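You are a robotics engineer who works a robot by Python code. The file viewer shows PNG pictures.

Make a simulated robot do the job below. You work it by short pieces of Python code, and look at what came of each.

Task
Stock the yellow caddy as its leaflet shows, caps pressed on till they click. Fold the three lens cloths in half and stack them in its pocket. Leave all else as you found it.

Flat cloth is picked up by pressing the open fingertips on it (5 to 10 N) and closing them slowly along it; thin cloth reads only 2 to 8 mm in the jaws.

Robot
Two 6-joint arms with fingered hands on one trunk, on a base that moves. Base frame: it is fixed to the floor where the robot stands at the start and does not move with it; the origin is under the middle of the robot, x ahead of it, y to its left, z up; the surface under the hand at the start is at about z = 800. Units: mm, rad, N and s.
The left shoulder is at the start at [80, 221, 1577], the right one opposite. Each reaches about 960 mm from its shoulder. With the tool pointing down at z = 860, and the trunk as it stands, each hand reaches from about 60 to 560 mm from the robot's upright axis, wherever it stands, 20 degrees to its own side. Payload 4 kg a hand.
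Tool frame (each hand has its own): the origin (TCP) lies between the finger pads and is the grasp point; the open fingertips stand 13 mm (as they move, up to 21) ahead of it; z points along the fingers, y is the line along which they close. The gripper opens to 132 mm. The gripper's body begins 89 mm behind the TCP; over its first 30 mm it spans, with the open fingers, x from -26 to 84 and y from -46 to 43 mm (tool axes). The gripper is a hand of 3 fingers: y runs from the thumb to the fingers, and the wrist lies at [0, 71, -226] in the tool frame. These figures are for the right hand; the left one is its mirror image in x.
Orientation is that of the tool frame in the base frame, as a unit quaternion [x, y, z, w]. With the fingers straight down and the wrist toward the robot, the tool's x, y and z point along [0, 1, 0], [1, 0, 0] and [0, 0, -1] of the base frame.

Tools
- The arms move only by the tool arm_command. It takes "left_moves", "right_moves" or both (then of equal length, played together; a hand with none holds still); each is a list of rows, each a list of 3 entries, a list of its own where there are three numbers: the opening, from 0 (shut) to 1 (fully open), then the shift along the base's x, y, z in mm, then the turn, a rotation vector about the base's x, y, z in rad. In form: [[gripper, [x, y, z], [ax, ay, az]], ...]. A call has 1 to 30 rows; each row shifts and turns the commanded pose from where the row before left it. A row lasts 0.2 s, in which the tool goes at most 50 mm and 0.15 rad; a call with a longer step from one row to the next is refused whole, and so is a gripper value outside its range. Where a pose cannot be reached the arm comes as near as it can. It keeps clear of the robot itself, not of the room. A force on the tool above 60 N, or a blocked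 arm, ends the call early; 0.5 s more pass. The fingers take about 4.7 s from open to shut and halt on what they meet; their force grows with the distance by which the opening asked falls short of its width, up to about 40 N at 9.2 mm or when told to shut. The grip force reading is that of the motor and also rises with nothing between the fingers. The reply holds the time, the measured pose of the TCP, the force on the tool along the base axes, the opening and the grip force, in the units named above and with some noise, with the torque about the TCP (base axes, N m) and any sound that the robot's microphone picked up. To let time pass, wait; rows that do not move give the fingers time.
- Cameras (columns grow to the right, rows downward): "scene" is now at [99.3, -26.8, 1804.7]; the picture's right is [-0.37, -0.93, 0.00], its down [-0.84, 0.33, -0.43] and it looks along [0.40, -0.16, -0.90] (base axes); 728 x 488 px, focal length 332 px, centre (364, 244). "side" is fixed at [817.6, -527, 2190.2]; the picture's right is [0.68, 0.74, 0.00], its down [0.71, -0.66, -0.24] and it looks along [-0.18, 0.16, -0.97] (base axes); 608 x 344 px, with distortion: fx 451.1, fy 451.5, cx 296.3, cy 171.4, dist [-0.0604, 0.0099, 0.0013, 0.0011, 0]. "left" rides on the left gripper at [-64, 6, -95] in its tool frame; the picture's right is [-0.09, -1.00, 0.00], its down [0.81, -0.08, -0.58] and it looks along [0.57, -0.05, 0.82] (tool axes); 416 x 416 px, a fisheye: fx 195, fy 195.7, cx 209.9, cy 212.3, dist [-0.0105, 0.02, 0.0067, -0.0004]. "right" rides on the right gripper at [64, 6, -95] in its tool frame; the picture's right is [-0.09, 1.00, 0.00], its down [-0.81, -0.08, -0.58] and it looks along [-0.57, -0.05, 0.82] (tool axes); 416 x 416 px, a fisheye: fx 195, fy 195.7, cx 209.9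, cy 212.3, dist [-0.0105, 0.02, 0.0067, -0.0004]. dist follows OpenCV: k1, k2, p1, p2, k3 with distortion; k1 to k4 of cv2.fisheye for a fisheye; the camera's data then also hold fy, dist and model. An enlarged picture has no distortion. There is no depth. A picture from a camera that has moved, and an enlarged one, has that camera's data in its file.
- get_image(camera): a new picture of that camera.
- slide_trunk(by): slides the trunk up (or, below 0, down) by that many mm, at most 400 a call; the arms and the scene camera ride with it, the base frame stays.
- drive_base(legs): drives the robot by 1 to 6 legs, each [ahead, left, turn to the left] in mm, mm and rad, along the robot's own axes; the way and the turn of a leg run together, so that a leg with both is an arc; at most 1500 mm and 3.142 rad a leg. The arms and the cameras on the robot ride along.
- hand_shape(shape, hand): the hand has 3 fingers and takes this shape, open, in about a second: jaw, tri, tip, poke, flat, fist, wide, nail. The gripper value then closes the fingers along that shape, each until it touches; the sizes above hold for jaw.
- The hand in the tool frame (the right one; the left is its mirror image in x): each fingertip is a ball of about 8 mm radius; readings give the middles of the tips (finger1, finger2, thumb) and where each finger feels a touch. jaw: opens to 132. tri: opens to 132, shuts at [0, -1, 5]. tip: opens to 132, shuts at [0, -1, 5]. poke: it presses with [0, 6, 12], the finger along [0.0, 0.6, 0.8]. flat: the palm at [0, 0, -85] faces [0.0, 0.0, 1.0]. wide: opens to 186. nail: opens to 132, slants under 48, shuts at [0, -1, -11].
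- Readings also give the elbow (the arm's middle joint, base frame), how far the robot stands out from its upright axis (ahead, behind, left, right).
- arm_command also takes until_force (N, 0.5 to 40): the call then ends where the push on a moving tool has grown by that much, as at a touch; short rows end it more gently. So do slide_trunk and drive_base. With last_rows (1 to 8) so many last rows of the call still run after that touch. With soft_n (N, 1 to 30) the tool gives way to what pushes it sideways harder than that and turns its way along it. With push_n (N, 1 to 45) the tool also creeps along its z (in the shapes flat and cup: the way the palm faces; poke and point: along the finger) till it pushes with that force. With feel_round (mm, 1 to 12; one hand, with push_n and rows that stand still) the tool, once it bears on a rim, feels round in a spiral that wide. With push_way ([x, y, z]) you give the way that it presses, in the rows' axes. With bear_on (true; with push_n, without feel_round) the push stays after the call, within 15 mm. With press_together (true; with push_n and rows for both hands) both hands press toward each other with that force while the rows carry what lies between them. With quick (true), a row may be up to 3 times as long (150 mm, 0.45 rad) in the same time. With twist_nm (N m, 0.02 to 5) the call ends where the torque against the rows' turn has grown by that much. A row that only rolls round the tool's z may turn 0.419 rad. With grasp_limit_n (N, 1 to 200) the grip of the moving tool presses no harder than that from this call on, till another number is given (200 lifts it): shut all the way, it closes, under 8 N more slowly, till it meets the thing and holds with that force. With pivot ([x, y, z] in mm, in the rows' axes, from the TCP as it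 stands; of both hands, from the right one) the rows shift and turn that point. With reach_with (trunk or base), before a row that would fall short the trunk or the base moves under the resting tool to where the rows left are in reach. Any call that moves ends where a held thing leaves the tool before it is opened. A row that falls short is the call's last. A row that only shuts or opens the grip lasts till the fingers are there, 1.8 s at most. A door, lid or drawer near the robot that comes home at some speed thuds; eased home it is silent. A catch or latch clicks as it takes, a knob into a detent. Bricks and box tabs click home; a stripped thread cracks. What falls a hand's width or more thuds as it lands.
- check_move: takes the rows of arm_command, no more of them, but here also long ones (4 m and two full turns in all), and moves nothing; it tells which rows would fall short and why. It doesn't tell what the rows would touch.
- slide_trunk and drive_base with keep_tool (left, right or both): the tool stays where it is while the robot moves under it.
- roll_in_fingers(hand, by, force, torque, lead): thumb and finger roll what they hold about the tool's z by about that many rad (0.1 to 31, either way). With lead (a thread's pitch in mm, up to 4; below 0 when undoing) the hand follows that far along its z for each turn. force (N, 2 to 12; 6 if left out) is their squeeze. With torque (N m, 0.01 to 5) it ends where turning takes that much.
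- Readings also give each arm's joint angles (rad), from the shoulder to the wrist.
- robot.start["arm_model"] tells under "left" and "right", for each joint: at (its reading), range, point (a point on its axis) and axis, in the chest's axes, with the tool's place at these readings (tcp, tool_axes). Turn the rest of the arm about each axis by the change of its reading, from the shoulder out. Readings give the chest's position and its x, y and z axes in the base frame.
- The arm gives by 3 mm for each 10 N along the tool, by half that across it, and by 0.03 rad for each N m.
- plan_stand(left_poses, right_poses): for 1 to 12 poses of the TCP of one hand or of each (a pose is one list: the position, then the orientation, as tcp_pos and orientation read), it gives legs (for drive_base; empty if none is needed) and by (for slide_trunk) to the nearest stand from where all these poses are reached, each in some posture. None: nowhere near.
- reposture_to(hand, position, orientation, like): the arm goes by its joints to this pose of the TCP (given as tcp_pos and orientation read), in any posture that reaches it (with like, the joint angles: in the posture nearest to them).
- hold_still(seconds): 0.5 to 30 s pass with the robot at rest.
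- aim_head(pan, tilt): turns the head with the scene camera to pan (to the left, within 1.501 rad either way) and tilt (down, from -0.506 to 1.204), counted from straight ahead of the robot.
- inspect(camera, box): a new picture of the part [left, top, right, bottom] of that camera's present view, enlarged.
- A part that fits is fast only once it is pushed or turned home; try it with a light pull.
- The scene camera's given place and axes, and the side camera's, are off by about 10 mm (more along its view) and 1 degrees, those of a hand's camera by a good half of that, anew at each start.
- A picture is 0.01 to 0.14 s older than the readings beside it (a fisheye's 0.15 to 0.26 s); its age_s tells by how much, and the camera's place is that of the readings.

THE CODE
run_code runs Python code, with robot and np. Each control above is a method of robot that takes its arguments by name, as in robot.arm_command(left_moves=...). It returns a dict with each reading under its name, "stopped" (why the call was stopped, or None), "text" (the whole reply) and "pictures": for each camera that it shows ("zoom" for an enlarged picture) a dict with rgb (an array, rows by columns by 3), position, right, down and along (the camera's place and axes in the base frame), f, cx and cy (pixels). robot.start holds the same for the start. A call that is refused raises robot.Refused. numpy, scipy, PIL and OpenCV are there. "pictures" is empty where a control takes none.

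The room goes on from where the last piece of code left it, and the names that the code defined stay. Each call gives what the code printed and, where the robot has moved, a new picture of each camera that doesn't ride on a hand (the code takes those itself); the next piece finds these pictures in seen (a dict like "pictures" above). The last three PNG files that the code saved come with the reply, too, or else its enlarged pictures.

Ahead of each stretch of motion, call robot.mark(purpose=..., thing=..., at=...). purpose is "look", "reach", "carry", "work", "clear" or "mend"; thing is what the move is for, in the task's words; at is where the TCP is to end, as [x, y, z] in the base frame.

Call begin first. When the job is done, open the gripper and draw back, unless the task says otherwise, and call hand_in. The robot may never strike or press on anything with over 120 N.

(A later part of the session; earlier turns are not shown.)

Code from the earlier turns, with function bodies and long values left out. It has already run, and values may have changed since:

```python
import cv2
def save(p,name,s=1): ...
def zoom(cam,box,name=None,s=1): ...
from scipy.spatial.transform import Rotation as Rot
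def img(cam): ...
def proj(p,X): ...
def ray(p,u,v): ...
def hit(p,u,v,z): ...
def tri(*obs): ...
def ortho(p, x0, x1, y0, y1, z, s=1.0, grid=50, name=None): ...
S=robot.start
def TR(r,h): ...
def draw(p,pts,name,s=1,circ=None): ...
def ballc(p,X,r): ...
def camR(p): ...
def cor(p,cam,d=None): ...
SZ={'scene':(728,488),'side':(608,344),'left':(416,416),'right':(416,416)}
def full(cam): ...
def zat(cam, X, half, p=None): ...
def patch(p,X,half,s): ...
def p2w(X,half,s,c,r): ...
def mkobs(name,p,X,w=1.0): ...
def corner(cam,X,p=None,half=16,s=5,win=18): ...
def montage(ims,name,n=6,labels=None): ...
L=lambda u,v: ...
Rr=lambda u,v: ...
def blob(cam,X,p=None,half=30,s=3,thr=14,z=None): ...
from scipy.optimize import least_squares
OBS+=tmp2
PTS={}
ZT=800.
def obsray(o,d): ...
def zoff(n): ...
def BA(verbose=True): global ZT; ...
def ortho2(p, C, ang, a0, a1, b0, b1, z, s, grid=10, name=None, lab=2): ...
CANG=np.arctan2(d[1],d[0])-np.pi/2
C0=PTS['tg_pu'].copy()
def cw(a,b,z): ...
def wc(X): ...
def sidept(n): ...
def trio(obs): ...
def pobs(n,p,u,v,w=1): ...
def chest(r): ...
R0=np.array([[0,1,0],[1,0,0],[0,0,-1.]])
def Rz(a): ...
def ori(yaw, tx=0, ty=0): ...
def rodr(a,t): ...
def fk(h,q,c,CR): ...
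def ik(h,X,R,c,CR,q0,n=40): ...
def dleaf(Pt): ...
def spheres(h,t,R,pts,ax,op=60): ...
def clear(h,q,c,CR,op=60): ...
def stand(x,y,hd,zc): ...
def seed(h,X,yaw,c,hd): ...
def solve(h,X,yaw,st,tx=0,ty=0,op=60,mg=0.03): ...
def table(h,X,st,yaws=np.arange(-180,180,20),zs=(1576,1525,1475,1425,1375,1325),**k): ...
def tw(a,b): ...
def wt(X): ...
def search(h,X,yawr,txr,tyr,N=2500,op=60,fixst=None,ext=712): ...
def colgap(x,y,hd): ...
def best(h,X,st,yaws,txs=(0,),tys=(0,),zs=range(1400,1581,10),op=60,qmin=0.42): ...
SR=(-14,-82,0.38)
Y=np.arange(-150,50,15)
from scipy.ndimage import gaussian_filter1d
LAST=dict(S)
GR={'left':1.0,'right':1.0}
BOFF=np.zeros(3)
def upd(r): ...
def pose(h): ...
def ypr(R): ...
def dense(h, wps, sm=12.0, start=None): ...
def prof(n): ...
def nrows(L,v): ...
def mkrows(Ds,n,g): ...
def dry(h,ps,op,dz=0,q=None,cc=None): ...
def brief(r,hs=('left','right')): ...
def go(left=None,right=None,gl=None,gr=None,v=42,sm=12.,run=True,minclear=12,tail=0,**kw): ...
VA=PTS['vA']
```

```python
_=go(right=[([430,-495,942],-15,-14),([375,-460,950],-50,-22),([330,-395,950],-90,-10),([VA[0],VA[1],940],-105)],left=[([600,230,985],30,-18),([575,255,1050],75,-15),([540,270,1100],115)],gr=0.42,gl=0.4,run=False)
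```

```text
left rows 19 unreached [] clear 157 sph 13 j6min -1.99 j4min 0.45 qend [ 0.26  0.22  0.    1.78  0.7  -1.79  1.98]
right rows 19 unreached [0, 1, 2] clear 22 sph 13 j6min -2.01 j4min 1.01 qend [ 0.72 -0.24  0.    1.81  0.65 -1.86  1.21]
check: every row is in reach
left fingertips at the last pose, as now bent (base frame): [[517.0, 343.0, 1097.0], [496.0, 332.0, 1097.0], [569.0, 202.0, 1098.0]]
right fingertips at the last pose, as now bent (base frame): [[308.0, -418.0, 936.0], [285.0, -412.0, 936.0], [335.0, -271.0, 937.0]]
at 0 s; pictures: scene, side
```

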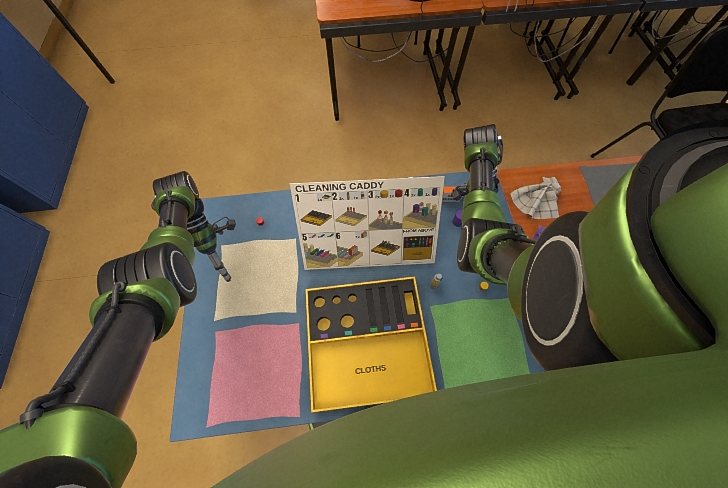

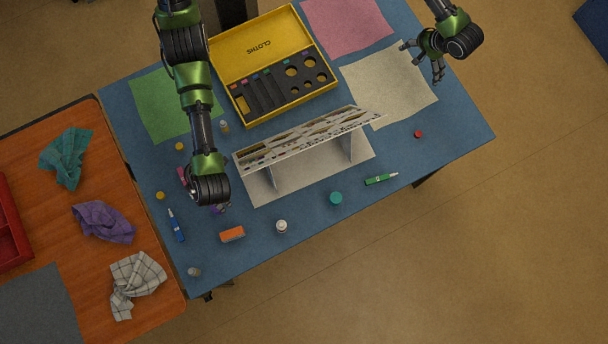

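```python
robot.mark(purpose='reach',thing='yellow bottle (near)',at=[317,-344,868])
r=go(right=[([430,-495,942],-15,-14),([375,-460,950],-50,-22),([330,-395,950],-90,-10),([VA[0],VA[1],935],-105)],left=[([600,230,985],30,-18),([575,255,1050],75,-15),([540,270,1100],115)],gr=0.42,gl=0.4)
print(r['text'])
F={c:full(c) for c in SZ}
draw(F['right'],[PTS[n] for n in PTS if np.dot(PTS[n]-F['right']['position'],F['right']['along'])>0],'a.png',2)
draw(F['left'],[PTS[n] for n in PTS if np.dot(PTS[n]-F['left']['position'],F['left']['along'])>0],'b.png',2);
```

```text
left rows 19 unreached [] clear 157 sph 13 j6min -1.99 j4min 0.45 qend [ 0.26  0.22  0.    1.78  0.7  -1.79  1.98]
right rows 19 unreached [0, 1, 2] clear 22 sph 13 j6min -2.01 j4min 1.01 qend [ 0.72 -0.24  0.    1.79  0.64 -1.85  1.2 ]
check: every row is in reach
left fingertips at the last pose, as now bent (base frame): [[517.0, 343.0, 1097.0], [496.0, 332.0, 1097.0], [569.0, 202.0, 1098.0]]
right fingertips at the last pose, as now bent (base frame): [[308.0, -418.0, 931.0], [285.0, -412.0, 931.0], [335.0, -271.0, 932.0]]
left [ 537.9  270.4 1101.1] ypr [ 1.15e+02 -0.00e+00  1.00e-01] F [0.2, 0.3, 0.0] T [-0.04, 0.03, -0.02] w 52.7 gf 0.0 q [0.26, 0.21, 0.0, 1.8, 0.71, -1.79, 1.98]
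right [ 316.  -343.6  936.1] ypr [-1.051e+02 -1.000e-01 -1.000e-01] F [0.3, -0.4, 0.1] T [0.05, 0.04, 0.01] w 56.1 gf 0.1 q [0.72, -0.24, 0.0, 1.8, 0.64, -1.85, 1.2]
t 5.2 chest [2.7, -0.0, 1576.5] base [1.2, 0.3, 0.002] ["left joints allow a turn about the tool's z of: [0.349, -1.047]", "right joints allow a turn about the tool's z of: [1.222, -0.175]"]
time_s: 5.2
left_tcp_pos: [537.9, 270.4, 1101.1]
left_orientation: [-0.216, 0.976, 0.0, -0.001]
left_ft_force: [0.2, 0.3, 0.0]
left_wrist_torque: [-0.04, 0.03, -0.02]
left_grip_width: 52.7
left_grip_force: 0.0
left_shape: jaw
left_fingertips: [[-12.3, 34.1, 4.9], [12.7, 34.0, 5.0], [-0.6, -35.2, 4.5]]
left_joint angles: [0.262, 0.209, 0.0, 1.798, 0.707, -1.794, 1.984]
left_elbow: [191.0, 251.0, 1218.0]
right_tcp_pos: [316.0, -343.6, 936.1]
right_orientation: [0.991, -0.131, -0.001, 0.001]
right_ft_force: [0.3, -0.4, 0.1]
right_wrist_torque: [0.05, 0.04, 0.01]
right_grip_width: 56.1
right_grip_force: 0.1
right_shape: jaw
right_fingertips: [[12.2, 36.0, 4.9], [-12.3, 36.0, 4.2], [0.5, -36.6, 4.0]]
right_joint angles: [0.724, -0.243, 0.0, 1.805, 0.642, -1.852, 1.203]
right_elbow: [40.0, -185.0, 1204.0]
left joints allow a turn about the tool's z of: [0.349, -1.047]
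right joints allow a turn about the tool's z of: [1.222, -0.175]
trunk travel left (down, up): [-829.0, 11.0]
robot x, y, heading: [1.2, 0.3, 0.002]
stands out: [620.0, 290.0, 390.0, 480.0]
chest position: [2.7, -0.0, 1576.5]
chest axes: [[1.0, 0.0, -0.0017], [0.0, 1.0, 0.0], [0.0017, 0.0, 1.0]]
head pan, tilt: [-0.38, 1.117]
at 5 s; pictures: scene, side, a.png, b.png
```

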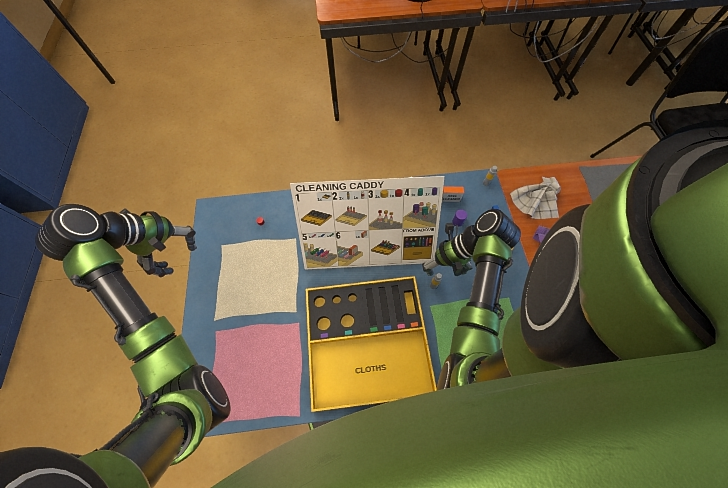

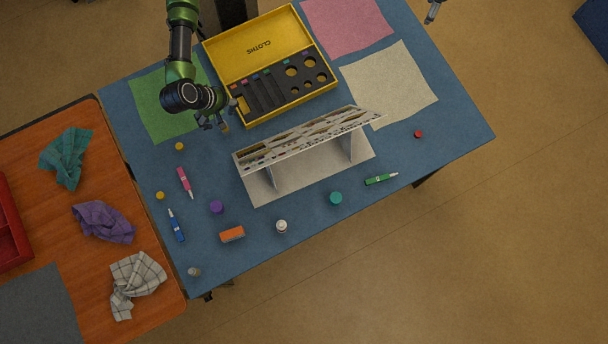

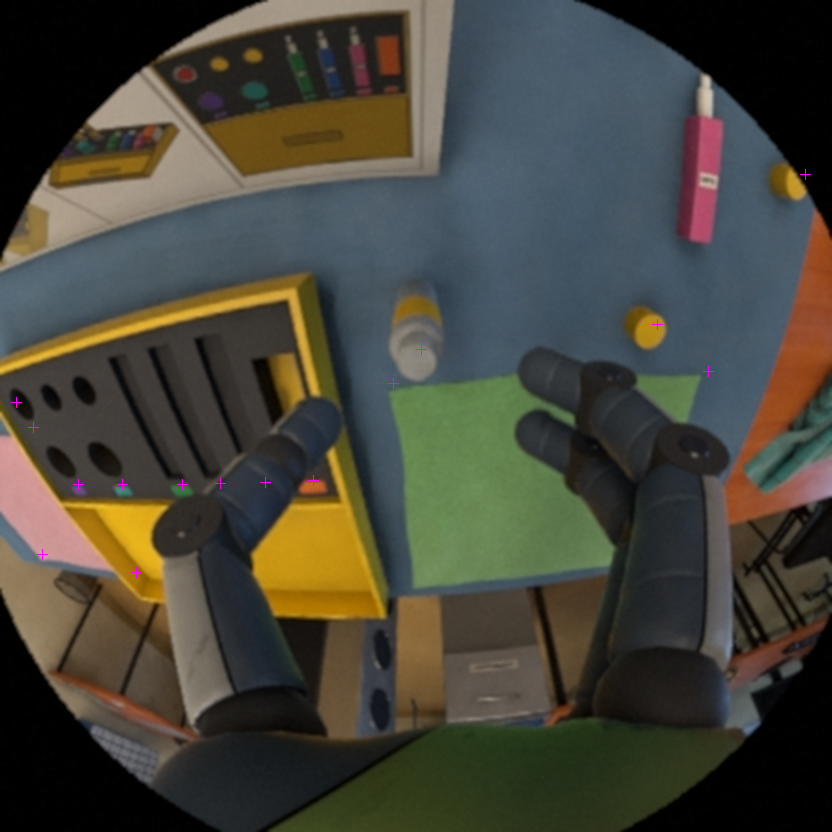

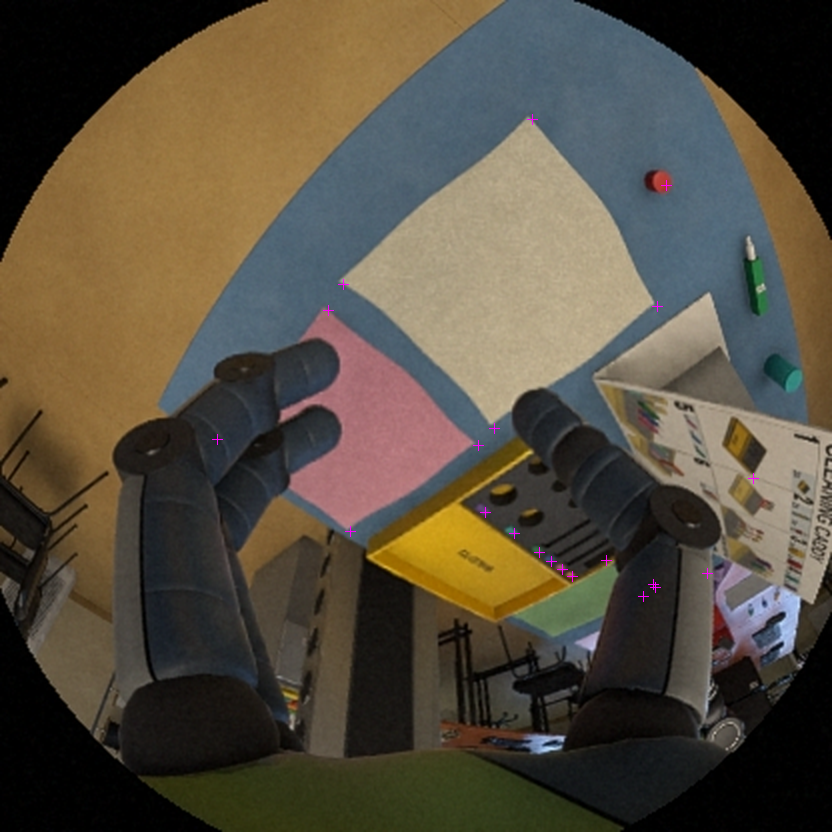

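```python
CAND=[]
def observe(cam,names,ims,labs,off=(0,0)):
    p=full(cam)
    for n in names:
        X=PTS[n]+np.r_[off,0]
        try:
            if zoff(n) is not None: z,Xm,im=corner(cam,X,p); dia=0
            else:
                z,Xm,im,dia=blob(cam,X,p,half=32 if n in('teal','pur') else 20,s=4)
                z,Xm,im,dia=blob(cam,Xm,p,half=32 if n in('teal','pur') else 20,s=4,z=z)
            ims.append(cv2.resize(im,(160,160))); labs.append('%d %s %s'%(len(CAND),cam[:2],n)); CAND.append(mkobs(n,z,Xm)); print(len(CAND)-1,cam,n,(Xm-PTS[n])[:2].round(1),round(dia,1))
        except Exception as e: print(cam,n,'ERR',str(e)[:60])
ims=[];labs=[]
observe('right',['vA','g1','g2','yc1','tg_or','tg_gr','tg_te','tg_pu'],ims,labs,off=(-3,1))
observe('left',['c1','c2','c3','c4','p1','p2','p3','rc','tg_pu','tg_te','tg_gr'],ims,labs,off=(0,3))
observe('scene',['c1','c2','c3','c4','p1','p2','p3','rc','tg_pu','tg_or','vA','g1'],ims,labs)
montage(ims,'a.png',8,labs)
```

```text
0 right vA [-4.9  3.5] 15.0
1 right g1 [-5.1  4.1] 0
2 right g2 [-2.6  7.3] 0
3 right yc1 [-4.3  5.5] 23.1
4 right tg_or [-6.3  3.4] 15.0
5 right tg_gr [-6.6  6.2] 15.0
6 right tg_te [-7.2  7.9] 15.3
7 right tg_pu [-3.7 -5.9] 35.9
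8 left c1 [0.4 4. ] 0
9 left c2 [-0.2  5.3] 0
10 left c3 [1.  5.1] 0
11 left c4 [1.1 4.7] 0
12 left p1 [0.9 4.6] 0
13 left p2 [0.9 4.9] 0
14 left p3 [0.8 5.1] 0
15 left rc [-0.3  5.2] 21.5
16 left tg_pu [1.2 5. ] 15.5
17 left tg_te [1.5 5.5] 15.1
18 left tg_gr [1.8 6.3] 14.8
19 scene c1 [ 0.1 -0. ] 0
20 scene c2 [ 0.  -0.2] 0
21 scene c3 [0.1 0.1] 0
22 scene c4 [0.  0.1] 0
23 scene p1 [-0.2  0.1] 0
24 scene p2 [-0.1  0.2] 0
25 scene p3 [ 0. -0.] 0
26 scene rc [0.  0.2] 21.7
27 scene tg_pu [-0.1 -0. ] 15.8
28 scene tg_or [-0.1 -0. ] 15.4
29 scene vA [0.6 2.4] 16.9
30 scene g1 [0.1 0.1] 0
at 5 s; pictures: a.png
```

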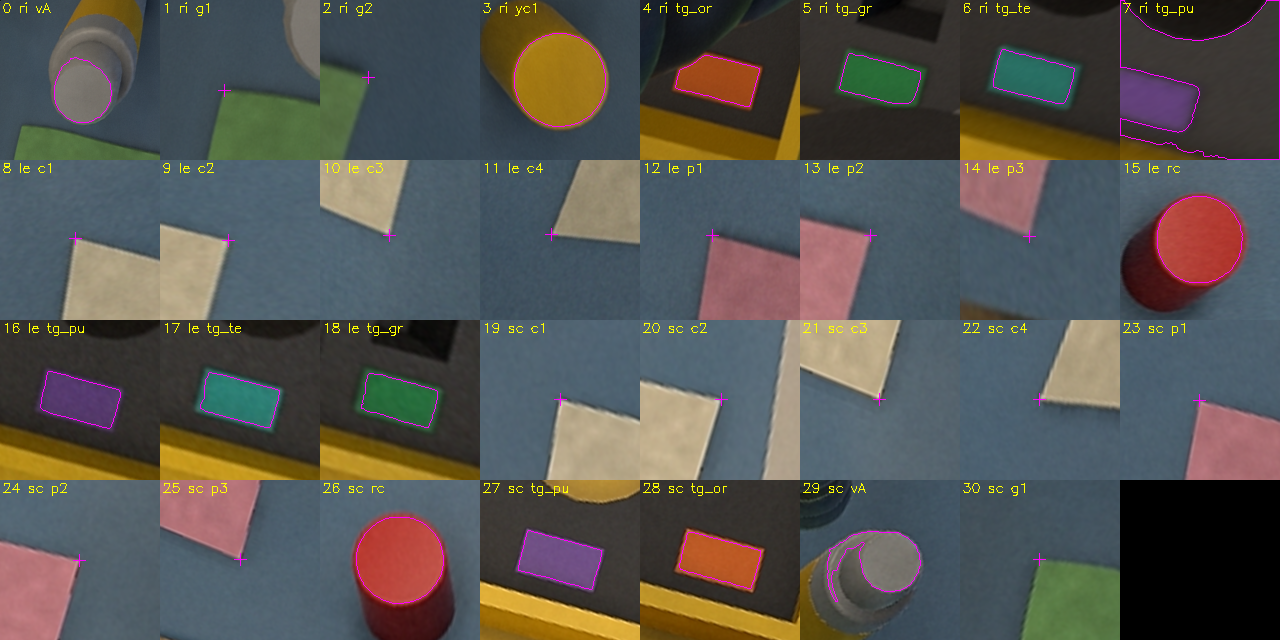

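```python
def accept(idx):
    for i in idx: OBS.append(CAND[i])
CAND[0]['w']=0.6
accept([0,1,2,3,5,6]+list(range(8,19)))
BA()
def reframe():
    global CANG,C0
    d=PTS['tg_pu']-PTS['tg_or']; CANG=np.arctan2(d[1],d[0])-np.pi/2; C0=PTS['tg_pu'].copy(); print('caddy',C0.round(1),np.degrees(CANG).round(2))
reframe()
F={c:full(c) for c in SZ}
zl=cor(zoom('left',[140,255,240,385],'a.png',2),'left'); print(zl['rgb'].shape)
```

```text
scene [-2.9  0.4 -4.9] [-0.9  -0.36  0.28] sd [3.2 3.4 2.5] [0.18 0.16 0.07]
side [-0.8 -6.6 13.4] [0.47 0.97 0.1 ] sd [4.4 4.1 2.9] [0.16 0.17 0.06]
left [-1.6  0.7  1.6] [0.25 0.18 0.13] sd [0.8 1.5 2. ] [0.09 0.11 0.08]
right [-4.5 -1.9 -3.6] [ 0.3   0.7  -0.02] sd [1.  1.8 2. ] [0.28 0.15 0.08]
ZT 800.4 2.4
c1 [708.  253.1 802. ] sd [0.5 0.5 2.5] sc0.2 si0.2 le0.2 le0.2
c2 [638.9  13.9 801.8] sd [0.5 0.5 2.5] sc0.0 si0.2 le0.1
c3 [397.5  86.3 801.8] sd [0.5 0.4 2.5] sc0.0 si0.1 le0.1 le0.1
c4 [466.6 325.9 801.9] sd [0.5 0.5 2.5] sc0.1 si0.1 le0.2 le0.2
p1 [433.3 327.6 801.9] sd [0.5 0.5 2.5] sc0.1 si0.1 le0.1 le0.1
p2 [364.3  88.2 801.7] sd [0.5 0.4 2.5] sc0.2 si0.2 le0.2 le0.1
p3 [122.5 160.9 802.1] sd [0.8 0.7 2.5] sc0.3 si0.1 le0.1
p4 [191.7 400.1 802.3] sd [0.8 0.8 2.5] sc0.2 le0.2
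g1 [ 261.6 -299.7  801.6] sd [0.6 0.6 2.5] sc0.4 si0.0 ri0.2
g2 [ 194.5 -538.3  801.7] sd [0.9 0.7 2.5] si0.3 ri0.0 ri0.2
l2 [ 565.  -439.   801.5] sd [0.6 0.6 2.5] si0.4 ri0.2
rc [743.5 108.  817.8] sd [0.5 0.5 2.6] sc0.1 si0.1 le0.2 le0.2
yc1 [ 255.5 -481.4  816.9] sd [0.8 0.6 2.7] sc0.2 si0.1 ri0.2 ri0.0
tg_pu [293.7  28.9 833.7] sd [0.6 0.6 2.5] sc0.1 si0.1 le0.0
tg_te [275.3 -38.5 833.7] sd [0.5 0.6 2.5] sc0.2 si0.1 ri0.2 le0.1
tg_gr [ 256.  -109.8  833.7] sd [0.6 0.6 2.5] sc0.1 si0.2 ri0.1 le0.2
tg_bl [ 245.7 -148.4  833.7] sd [0.7 0.7 2.5] sc0.1 si0.1
tg_pi [ 235.3 -187.   833.7] sd [0.7 0.7 2.5] sc0.1 si0.1
tg_or [ 225.1 -224.6  833.7] sd [0.7 0.7 2.5] sc0.1 si0.1
vA [ 317.2 -339.6  893.1] sd [0.7 0.6 2.8] sc0.0 si0.0 ri0.1
yc2 [ 337.8 -625.4  816.6] sd [0.8 1.1 2.9] si0.2 ri0.1
rb [ 665.6 -417.   880.6] sd [0.9 0.7 2.6] si0.1 ri0.1
caddy [293.7  28.9 833.7] -15.14
(416, 416, 3)
at 5 s; pictures: a.png
```

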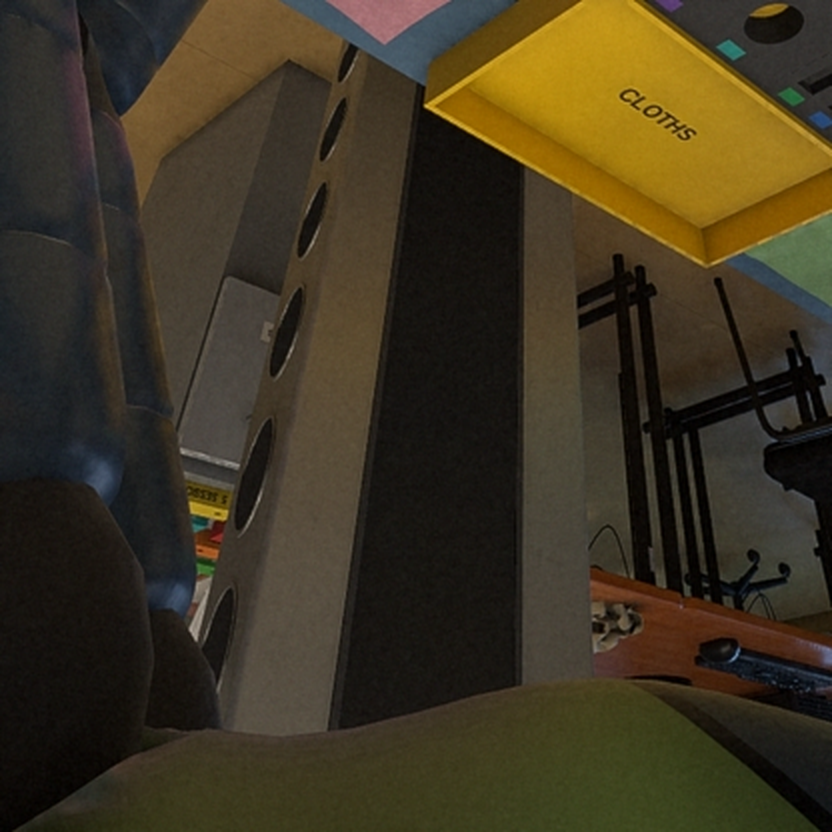

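```python
for nm,(u,v) in dict(Lrear=(268,330),Lfront=(303,400),sl=(372,400),sr=(523,400),R=(582,400)).items():
    d=ray(zl,u/2,v/2); p=zl['position']; print(nm,[ (round(x), round(p[1]+d[1]*(x-p[0])/d[0])) for x in (-200,-120,-90,-75,-60)])
VA=PTS['vA']; R=ori(np.radians(-105)); G=np.r_[VA[:2],868]-R[:,1]*1.5
r=go(right=[(G,-105)],gr=0.30,v=22)
r=upd(robot.arm_command(right_moves=[[0,[0,0,0],[0,0,0]]],grasp_limit_n=10)); GR['right']=0; brief(r,['right']); print(r['right_fingertips'])
t,R=pose('right'); z=zat('right',t,45); draw(z,[VA,t],'a.png',2);
```

```text
Lrear [(-200, 119), (-120, 137), (-90, 144), (-75, 148), (-60, 151)]
Lfront [(-200, 74), (-120, 97), (-90, 106), (-75, 110), (-60, 115)]
sl [(-200, 12), (-120, 41), (-90, 52), (-75, 58), (-60, 63)]
sr [(-200, -144), (-120, -98), (-90, -81), (-75, -73), (-60, -64)]
R [(-200, -213), (-120, -160), (-90, -141), (-75, -131), (-60, -121)]
right rows 5 unreached [] clear 67 sph 13 j6min -1.83 j4min 1.56 qend [ 0.7  -0.2   0.    1.56  0.62 -1.68  1.1 ]
check: every row is in reach
right fingertips at the last pose, as now bent (base frame): [[320.0, -376.0, 863.0], [297.0, -369.0, 863.0], [327.0, -302.0, 864.0]]
right [ 317.3 -338.   867.9] ypr [-1.051e+02 -1.000e-01 -1.000e-01] F [0.5, -1.1, 0.2] T [0.16, 0.07, 0.03] w 39.4 gf 0.0 q [0.7, -0.21, 0.0, 1.57, 0.62, -1.68, 1.1]
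t 6.7 chest [2.7, -0.0, 1576.5] base [1.2, 0.3, 0.002] ["right joints allow a turn about the tool's z of: [1.571, -0.873]"]
right [ 317.  -338.1  867.8] ypr [-1.051e+02 -1.000e-01 -1.000e-01] F [0.5, -0.9, 0.1] T [0.13, 0.07, 0.03] w 15.8 gf 7.2 q [0.71, -0.21, 0.0, 1.57, 0.62, -1.68, 1.1]
t 8.5 chest [2.7, -0.0, 1576.5] base [1.2, 0.3, 0.002] ['left_mean force: [0.27, 0.12, -0.1]', 'right_mean force: [0.65, -0.84, 0.19]', 'right_touch: [[7.7, 11.5, 5.7], [-7.4, 10.3, 5.2], [1.0, -10.0, 3.5]]', "right joints allow a turn about the tool's z of: [1.571, -0.873]"]
[[11.8, 17.7, 4.9], [-11.6, 14.5, 4.9], [-0.1, -17.0, 4.2]]
at 9 s; pictures: scene, side, a.png
```

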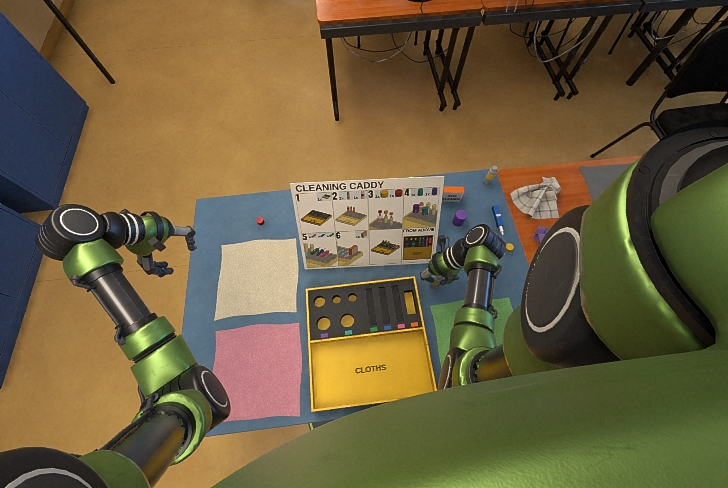

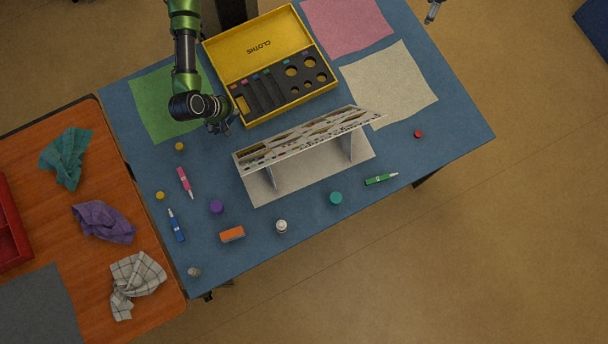

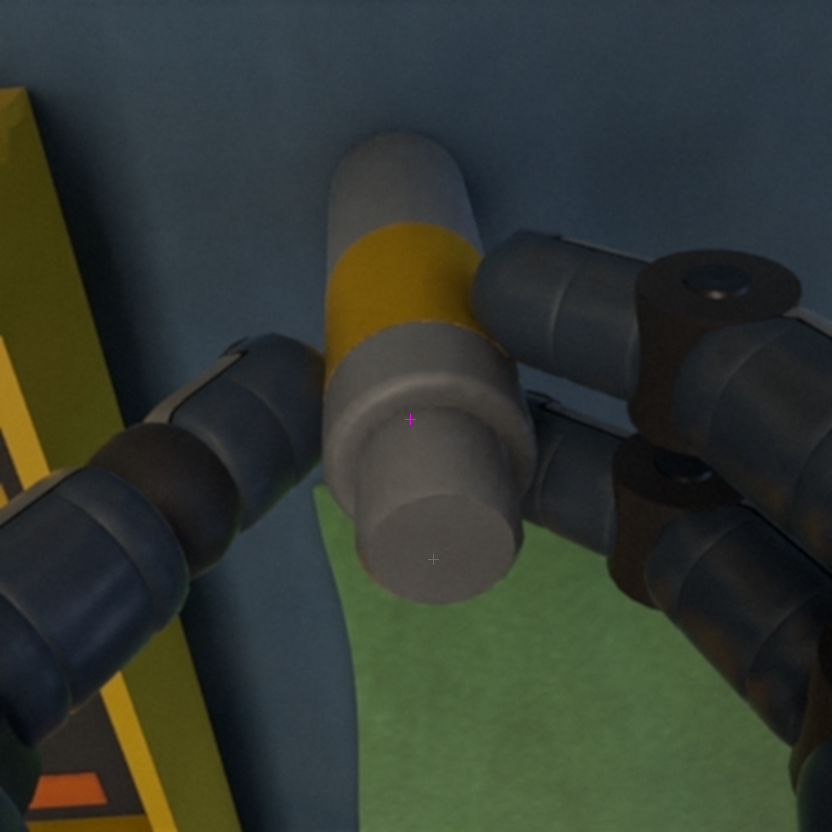

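```python
from scipy.ndimage import map_coordinates
def labim(p,sg=1.0):
    return cv2.cvtColor(cv2.GaussianBlur(np.asarray(p['rgb']).astype(np.float32)/255,(0,0),sg),cv2.COLOR_RGB2LAB)
def efit(p,curve,x0,ranges=(3,1.5,0.8),sg=1.0,prior=None):
    # curve(x) -> (points, outward steps of 1 mm); edges are sought along the steps
    L=labim(p,sg); x=np.array(x0,float)
    for rg in ranges:
        Pt,N=curve(x); ts=np.linspace(-rg,rg,41); uv=proj(p,Pt[:,None]+ts[None,:,None]*N[:,None])-.5
        ins=(uv.min((1,2))>1)&(uv[...,0].max(1)<L.shape[1]-2)&(uv[...,1].max(1)<L.shape[0]-2)
        V=np.stack([map_coordinates(L[...,k],[uv[...,1],uv[...,0]],order=1) for k in range(3)],-1)
        g=np.linalg.norm(np.gradient(V,axis=1),axis=2); g=gaussian_filter1d(g,1,axis=1); k=g.argmax(1); st=g.max(1); ok=ins&(k>0)&(k<40)
        E=(Pt+ts[k][:,None]*N)[ok]; Euv=proj(p,E); w=np.sqrt(np.minimum(st[ok]/np.median(st[ok]),1.5))
        def res(x):
            P2,N2=curve(x); P2=P2[ok]; N2=N2[ok]; a=proj(p,P2); n=proj(p,P2+N2)-a; T=np.cross(N2,curve.up); tt=proj(p,P2+T)-a
            nn=np.stack([-tt[:,1],tt[:,0]],1); r=((Euv-a)*nn).sum(1)/(n*nn).sum(1)*w
            return r if prior is None else np.r_[r,prior(x)]
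        s=least_squares(res,x,loss='cauchy',f_scale=0.15*rg); x=s.x
    return x,E,float(np.median(np.abs(s.fun)))
def circ(C,r,a0=0,a1=2*np.pi,n=60):
    t=np.linspace(a0,a1,n); N=np.stack([np.cos(t),np.sin(t),0*t],1); return np.asarray(C,float)+r*N,N
def fitcirc(p,C,r,arc=None,freer=False,ranges=(3,1.5,0.8),far=False):
    d=p['position']-C; b=np.arctan2(d[1],d[0])+(np.pi if far else 0); a0,a1=(0,2*np.pi) if arc is None else (b-np.radians(arc),b+np.radians(arc))
    cv=lambda x: circ([x[0],x[1],C[2]],x[2] if freer else r,a0,a1); cv.up=np.array([0,0,1.])
    x,E,e=efit(p,cv,[C[0],C[1]]+([r] if freer else []),ranges)
    return np.array([x[0],x[1],C[2]]),(x[2] if freer else r),cv(x)[0],round(e,2)
def totool(h,X): t,R=pose(h); return R.T@(np.asarray(X)-t)
def fromtool(h,v): t,R=pose(h); return t+R@np.asarray(v,float)
z=zat('right',pose('right')[0]+[0,0,-8],42)
a=fitcirc(z,VA,7.3,freer=True,ranges=(2,1,0.6)); b=fitcirc(z,np.r_[VA[:2],ZT+1.5],11,arc=85,freer=True)
print(a[0].round(1),a[1],a[3],b[0].round(1),b[1],b[3])
cs=[a[2],b[2]]
for zz in (846,872,880): cs.append(circ([a[0][0],a[0][1],zz],11)[0])
draw(z,cs,'a.png',2)
print(totool('right',a[0]).round(1),totool('right',b[0]).round(1))
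```

```text
[ 317.9 -340.6  893.1] 7.293653267513827 0.08 [ 317.9 -338.5  801.9] 11.907053842748125 0.05
[  1.4   2.2 -25.3] [ 1.1  0.  65.9]
at 9 s; pictures: a.png
```

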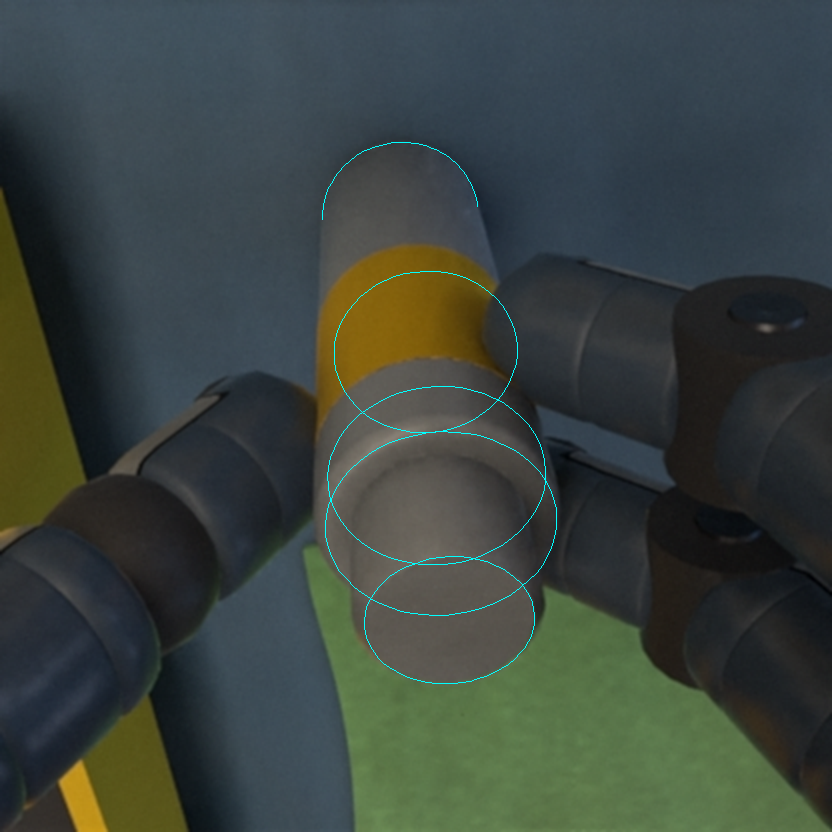

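```python
HOLE={'red':(103.4,7.8,17.25),'v2':(103.4,-44.3,13.25),'v3':(103.4,-92.4,13.25),'pur':(36.1,-0.2,20.15),'teal':(36.1,-70.2,20.15)}
def hole(n,z=None): return cw(HOLE[n][0],HOLE[n][1],C0[2]-0.5 if z is None else z)
H=hole('v2'); R=ori(np.radians(-105)); G=np.r_[H[:2],911]-R@[1.1,0.5,0]; t,_=pose('right')
robot.mark(purpose='carry',thing='yellow bottle (near)',at=[G[0],G[1],872])
r=go(right=[([t[0],t[1],925],-105),([t[0]+15,t[1]+50,932],-105),([G[0]-5,G[1]-25,930],-105),(G,-105)],sm=10)
print(r['right_fingertips'])
def heldfit(h,top,rtop,bot,rbot,extra=(),name='a.png',half=48):
    p=full(h); z=zat(h,(fromtool(h,top)*.4+fromtool(h,bot)*.6),half,p)
    a=fitcirc(z,fromtool(h,top),rtop,ranges=(2,1,0.6)); b=fitcirc(z,fromtool(h,bot),rbot,arc=85,ranges=(3,1.5,.7))
    print('top',a[0].round(1),totool(h,a[0]).round(1),a[3],'bot',b[0].round(1),totool(h,b[0]).round(1),b[3])
    draw(z,[a[2],b[2]]+list(extra),name,2); return a[0],b[0]
def holefit(h,names,name='b.png'):
    p=full(h); ims=[]; out={}
    for n in names:
        z=zat(h,hole(n),HOLE[n][2]*1.7,p); a=fitcirc(z,hole(n),HOLE[n][2],ranges=(2.5,1.2,.6)); out[n]=a[0]-hole(n); print(n,(a[0]-hole(n)).round(1),a[3]); ims.append(draw(z,[a[2]],None))
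    montage(ims,name,min(3,len(ims))); return out
tp,bt=heldfit('right',[1.4,2.2,-25.3],7.3,[1.1,0,65.9],11.9,[circ(H,13.25)[0]]); print('hole',H.round(1))
holefit('right',['red','v3','pur']);
```

```text
right rows 12 unreached [] clear 73 sph 13 j6min -1.79 j4min 1.6 qend [-0.37 -0.19  0.    1.68  0.62 -1.11  2.04]
check: every row is in reach
right fingertips at the last pose, as now bent (base frame): [[389.0, -59.0, 906.0], [366.0, -51.0, 906.0], [386.0, -23.0, 907.0]]
right [380.8 -39.  911.2] ypr [-1.051e+02 -1.000e-01 -1.000e-01] F [0.9, -1.0, 0.7] T [0.16, 0.13, 0.04] w 16.7 gf 10.1 q [-0.38, -0.2, 0.0, 1.69, 0.61, -1.11, 2.05]
t 11.5 chest [3.0, 0.7, 1576.5] base [1.2, 0.3, 0.002] ['right_touch: [[7.6, 11.8, 5.5], [-6.6, 11.5, 5.3], [0.9, -9.3, 3.8]]', "right joints allow a turn about the tool's z of: [0.698, -1.571]"]
[[11.9, 15.8, 5.0], [-11.6, 14.5, 4.9], [-0.1, -16.5, 3.4]]
top [381.1 -41.8 936.5] [  1.    2.7 -25.3] 0.08 bot [381.  -38.8 845.3] [ 0.3 -0.4 65.9] 0.05
hole [381.9 -40.8 833.2]
red [1.9 2.3 0. ] 0.18
v3 [1.5 1.9 0. ] 0.19
pur [0.1 1.4 0. ] 0.2
at 11 s; pictures: scene, side, a.png, b.png
```

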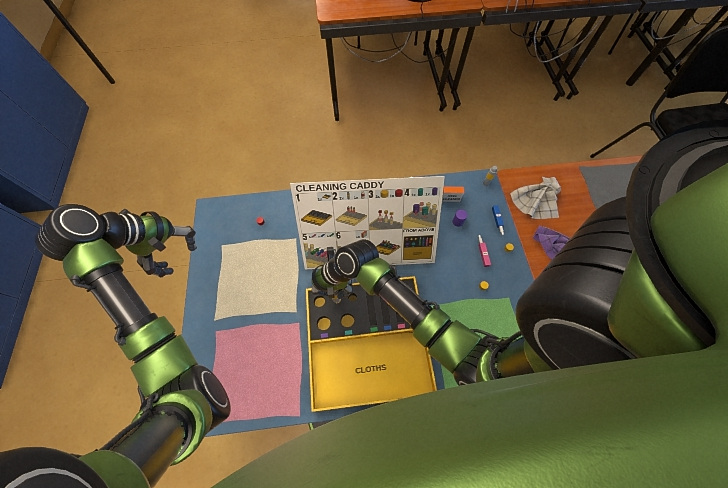

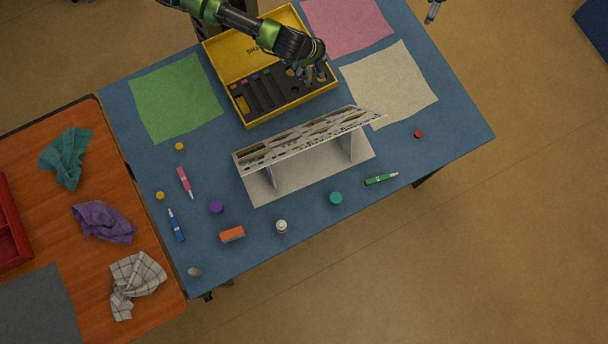

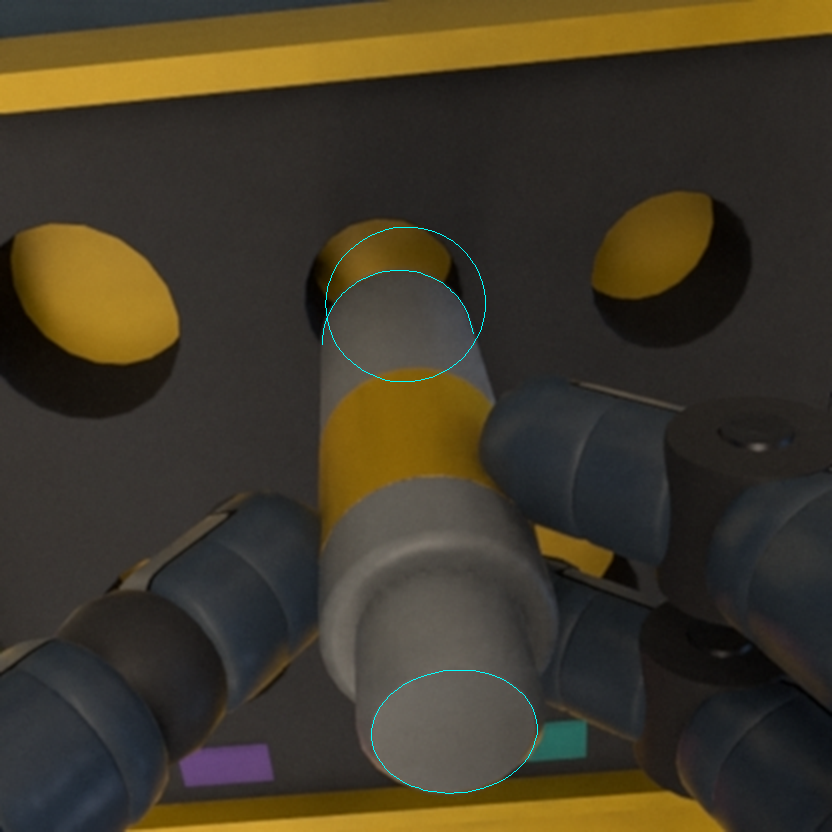

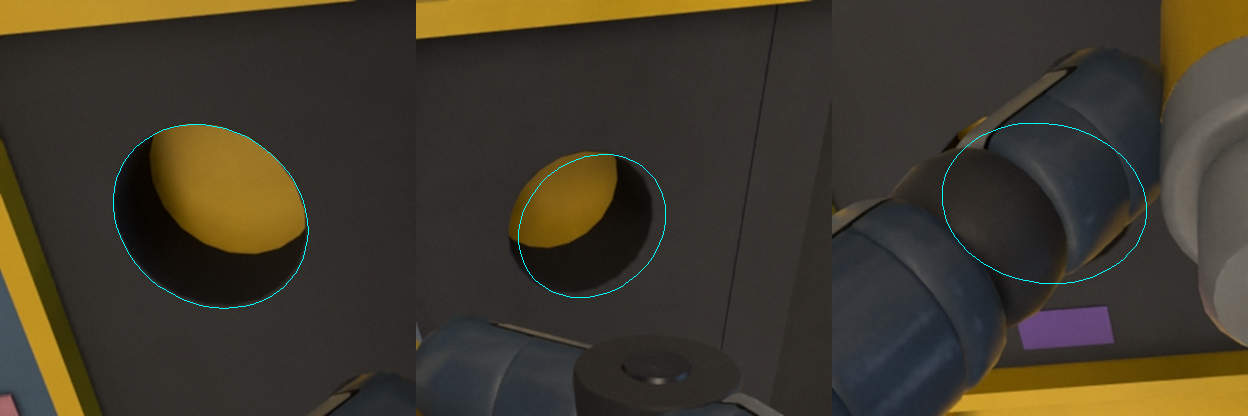

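```python
p=full('right'); ims=[]; HO={}
for n,arc in [('red',None),('v3',None),('v2',100)]:
    z=zat('right',hole(n),HOLE[n][2]*1.7,p); a=fitcirc(z,hole(n)+[1.9,3,0],HOLE[n][2],arc=arc,freer=arc is None,ranges=(2,1.2,.6)); HO[n]=a[0]; print(n,a[0].round(1),(a[0]-hole(n)).round(1),a[1],a[3]); ims.append(draw(z,[a[2]],None))
    if n!='v2': OBS.append(mkobs('h_'+n,z,a[0]))
p=full('scene')
for n in ['pur','teal','v3','red']:
    z=zat('scene',hole(n),40,p); a=fitcirc(z,hole(n),HOLE[n][2],freer=True,ranges=(2,1.2,.6)); print('scene',n,a[0].round(1),(a[0]-hole(n)).round(1),a[1],a[3]); ims.append(cv2.resize(draw(z,[a[2]],None)[:,120:608],(416,416)))
montage(ims,'a.png',4)
ims=[];labs=[];n0=len(CAND)
observe('right',['tg_pu','tg_te','tg_gr','tg_bl','tg_pi','tg_or','c3','p2','g1'],ims,labs,off=(1,2)); montage(ims,'b.png',5,labs)
```

```text
red [397.9  11.7 833.2] [2.3 2.2 0. ] 16.939973096424204 0.05
v3 [372.4 -83.5 833.2] [3.  3.8 0. ] 12.918476391490136 0.04
v2 [384.2 -37.9 833.2] [2.2 2.9 0. ] 13.25 0.09
scene pur [328.1  19.5 833.2] [-0.4  0.2  0. ] 20.064308611951194 0.08
scene teal [309.9 -48.  833.2] [-0.3  0.3  0. ] 20.07162724073221 0.09
scene v3 [368.7 -86.6 833.2] [-0.7  0.6  0. ] 13.10854313194984 0.09
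scene red [394.8   9.7 833.2] [-0.8  0.3  0. ] 17.15128636446273 0.06
31 right tg_pu [3.9 1.4] 15.2
32 right tg_te [ 3.3 -1.9] 11.1
33 right tg_gr [-1.3 -6.4] 30.1
34 right tg_bl [1.6 1.4] 42.8
35 right tg_pi [5.  1.9] 12.2
36 right tg_or [6.3 5.6] 14.7
37 right c3 [2.6 1.8] 0
38 right p2 [3.1 1.6] 0
39 right g1 [0.9 1.9] 0
at 11 s; pictures: a.png, b.png
```

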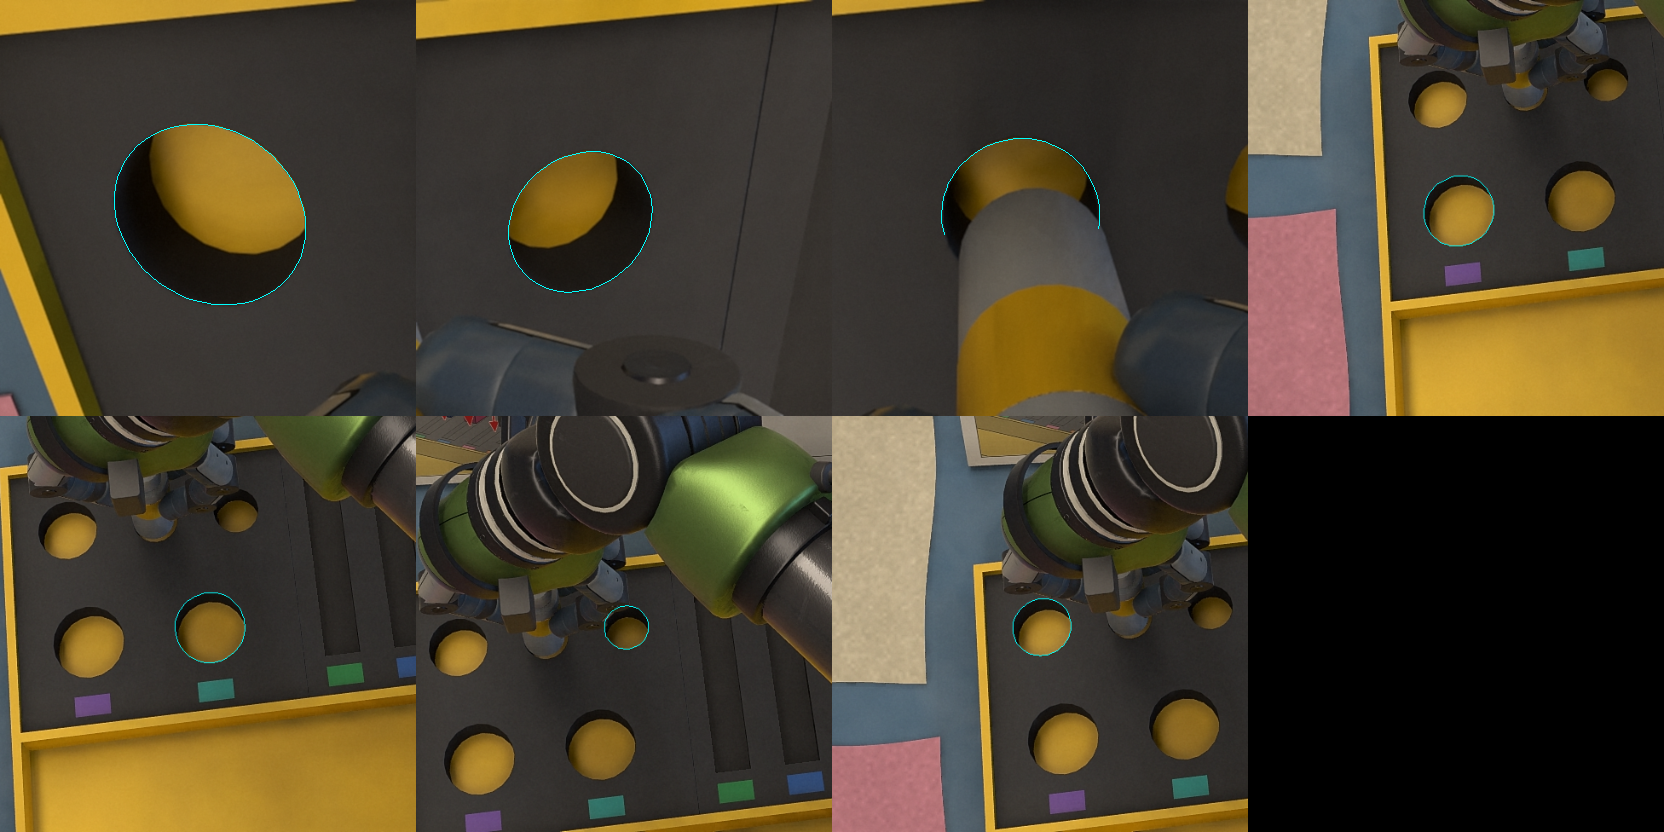

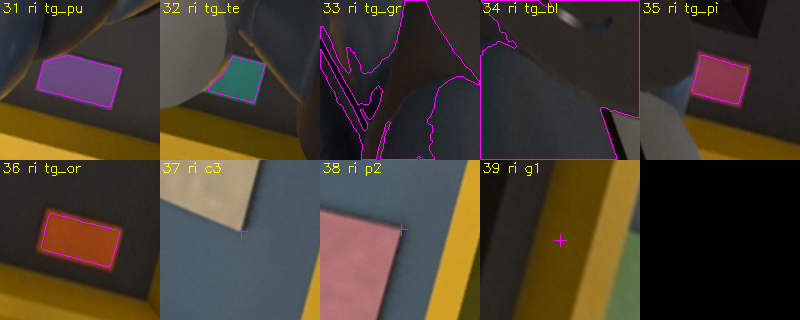

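```python
accept([31,36,37,38])
for cam in ('scene',):
    p=full(cam)
    for n in ['pur','teal','v3','red']:
        z=zat(cam,hole(n),40,p); a=fitcirc(z,hole(n),HOLE[n][2],freer=True,ranges=(2,1.2,.6)); OBS.append(mkobs('h_'+n,z,a[0]))
BA(); reframe()
for n in ['red','v3']: print(n,wc(PTS['h_'+n]).round(1))
print([wc(PTS[n]).round(1) for n in PTS if n[:3]=='tg_'])
```

```text
scene [-9.5  2.5 -7.1] [-0.79 -0.02  0.28] sd [3.1 3.4 2.5] [0.18 0.16 0.07]
side [ 2.8 -5.2 11.3] [0.49 0.84 0.13] sd [4.4 4.1 2.9] [0.16 0.17 0.06]
left [-2.   0.7  2.7] [0.39 0.17 0.23] sd [0.8 1.5 2. ] [0.09 0.11 0.09]
right [-3.  -0.  -3.2] [ 0.65  0.66 -0.02] sd [0.8 1.7 2. ] [0.27 0.13 0.08]
ZT 799.5 2.4
c1 [708.5 253.1 800.9] sd [0.5 0.5 2.5] sc0.1 si0.5 le0.1 le0.2
c2 [639.2  14.  800.8] sd [0.5 0.5 2.5] sc0.3 si0.8 le0.6
c3 [398.1  87.2 801.3] sd [0.4 0.4 2.5] sc0.5 si0.6 le0.5 le0.4 ri1.0
c4 [467.1 326.3 800.8] sd [0.5 0.5 2.5] sc0.1 si0.1 le0.2 le0.1
p1 [433.8 328.1 800.9] sd [0.5 0.5 2.5] sc0.2 si0.2 le0.2 le0.0
p2 [365.   89.  801.1] sd [0.5 0.4 2.5] sc0.7 si0.5 le0.4 le0.4 ri1.2
p3 [122.6 162.1 800.6] sd [0.8 0.7 2.5] sc0.2 si0.7 le0.4
p4 [192.4 400.9 801.2] sd [0.8 0.8 2.5] sc0.2 le0.1
g1 [ 260.8 -300.2  800.7] sd [0.7 0.6 2.5] sc0.7 si0.7 ri0.6
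g2 [ 193.8 -539.4  800.9] sd [0.9 0.7 2.5] si0.1 ri0.6 ri0.5
l2 [ 566.5 -439.5  801. ] sd [0.7 0.6 2.5] si1.0 ri0.5
rc [743.9 107.8 816.7] sd [0.6 0.5 2.6] sc0.3 si0.6 le0.1 le0.5
yc1 [ 254.8 -482.4  816.2] sd [0.9 0.6 2.7] sc0.3 si0.5 ri0.7 ri0.8
tg_pu [293.9  30.1 831.6] sd [0.6 0.5 2.5] sc0.0 si0.5 le0.7 ri0.8
tg_te [274.6 -37.7 831.7] sd [0.6 0.6 2.5] sc1.0 si0.3 ri1.3 le0.4
tg_gr [ 255.1 -109.2  831.6] sd [0.6 0.6 2.5] sc0.9 si0.3 ri1.0 le0.3
tg_bl [ 245.4 -147.8  831.6] sd [0.7 0.7 2.5] sc0.2 si0.2
tg_pi [ 234.8 -186.5  831.6] sd [0.7 0.7 2.5] sc0.2 si0.2
tg_or [ 225.1 -223.9  831.4] sd [0.7 0.6 2.5] sc0.5 si0.8 ri1.8
vA [ 316.7 -339.9  892.4] sd [0.8 0.6 2.8] sc0.3 si0.6 ri1.3
yc2 [ 338.4 -626.6  815.5] sd [0.8 1.1 2.9] si0.4 ri0.2
rb [ 666.8 -417.8  881.6] sd [0.9 0.7 2.6] si0.5 ri0.2
h_red [395.9  11.2 831.6] sd [0.6 0.6 2.5] ri0.4 sc0.9
h_v3 [369.9 -85.2 831.5] sd [0.7 0.6 2.5] ri0.6 sc1.2
caddy [293.9  30.1 831.6] -15.17
red [103.4   8.4 831.6]
v3 [103.5 -91.4 831.5]
[array([  0. ,   0. , 831.6]), array([ -0.9, -70.5, 831.7]), array([  -1. , -144.6,  831.6]), array([-3.000e-01, -1.844e+02,  8.316e+02]), array([-4.000e-01, -2.246e+02,  8.316e+02]), array([   0. , -263.2,  831.4])]
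at 11 s; pictures: 220_zoom.png, 221_zoom.png, 222_zoom.png
```

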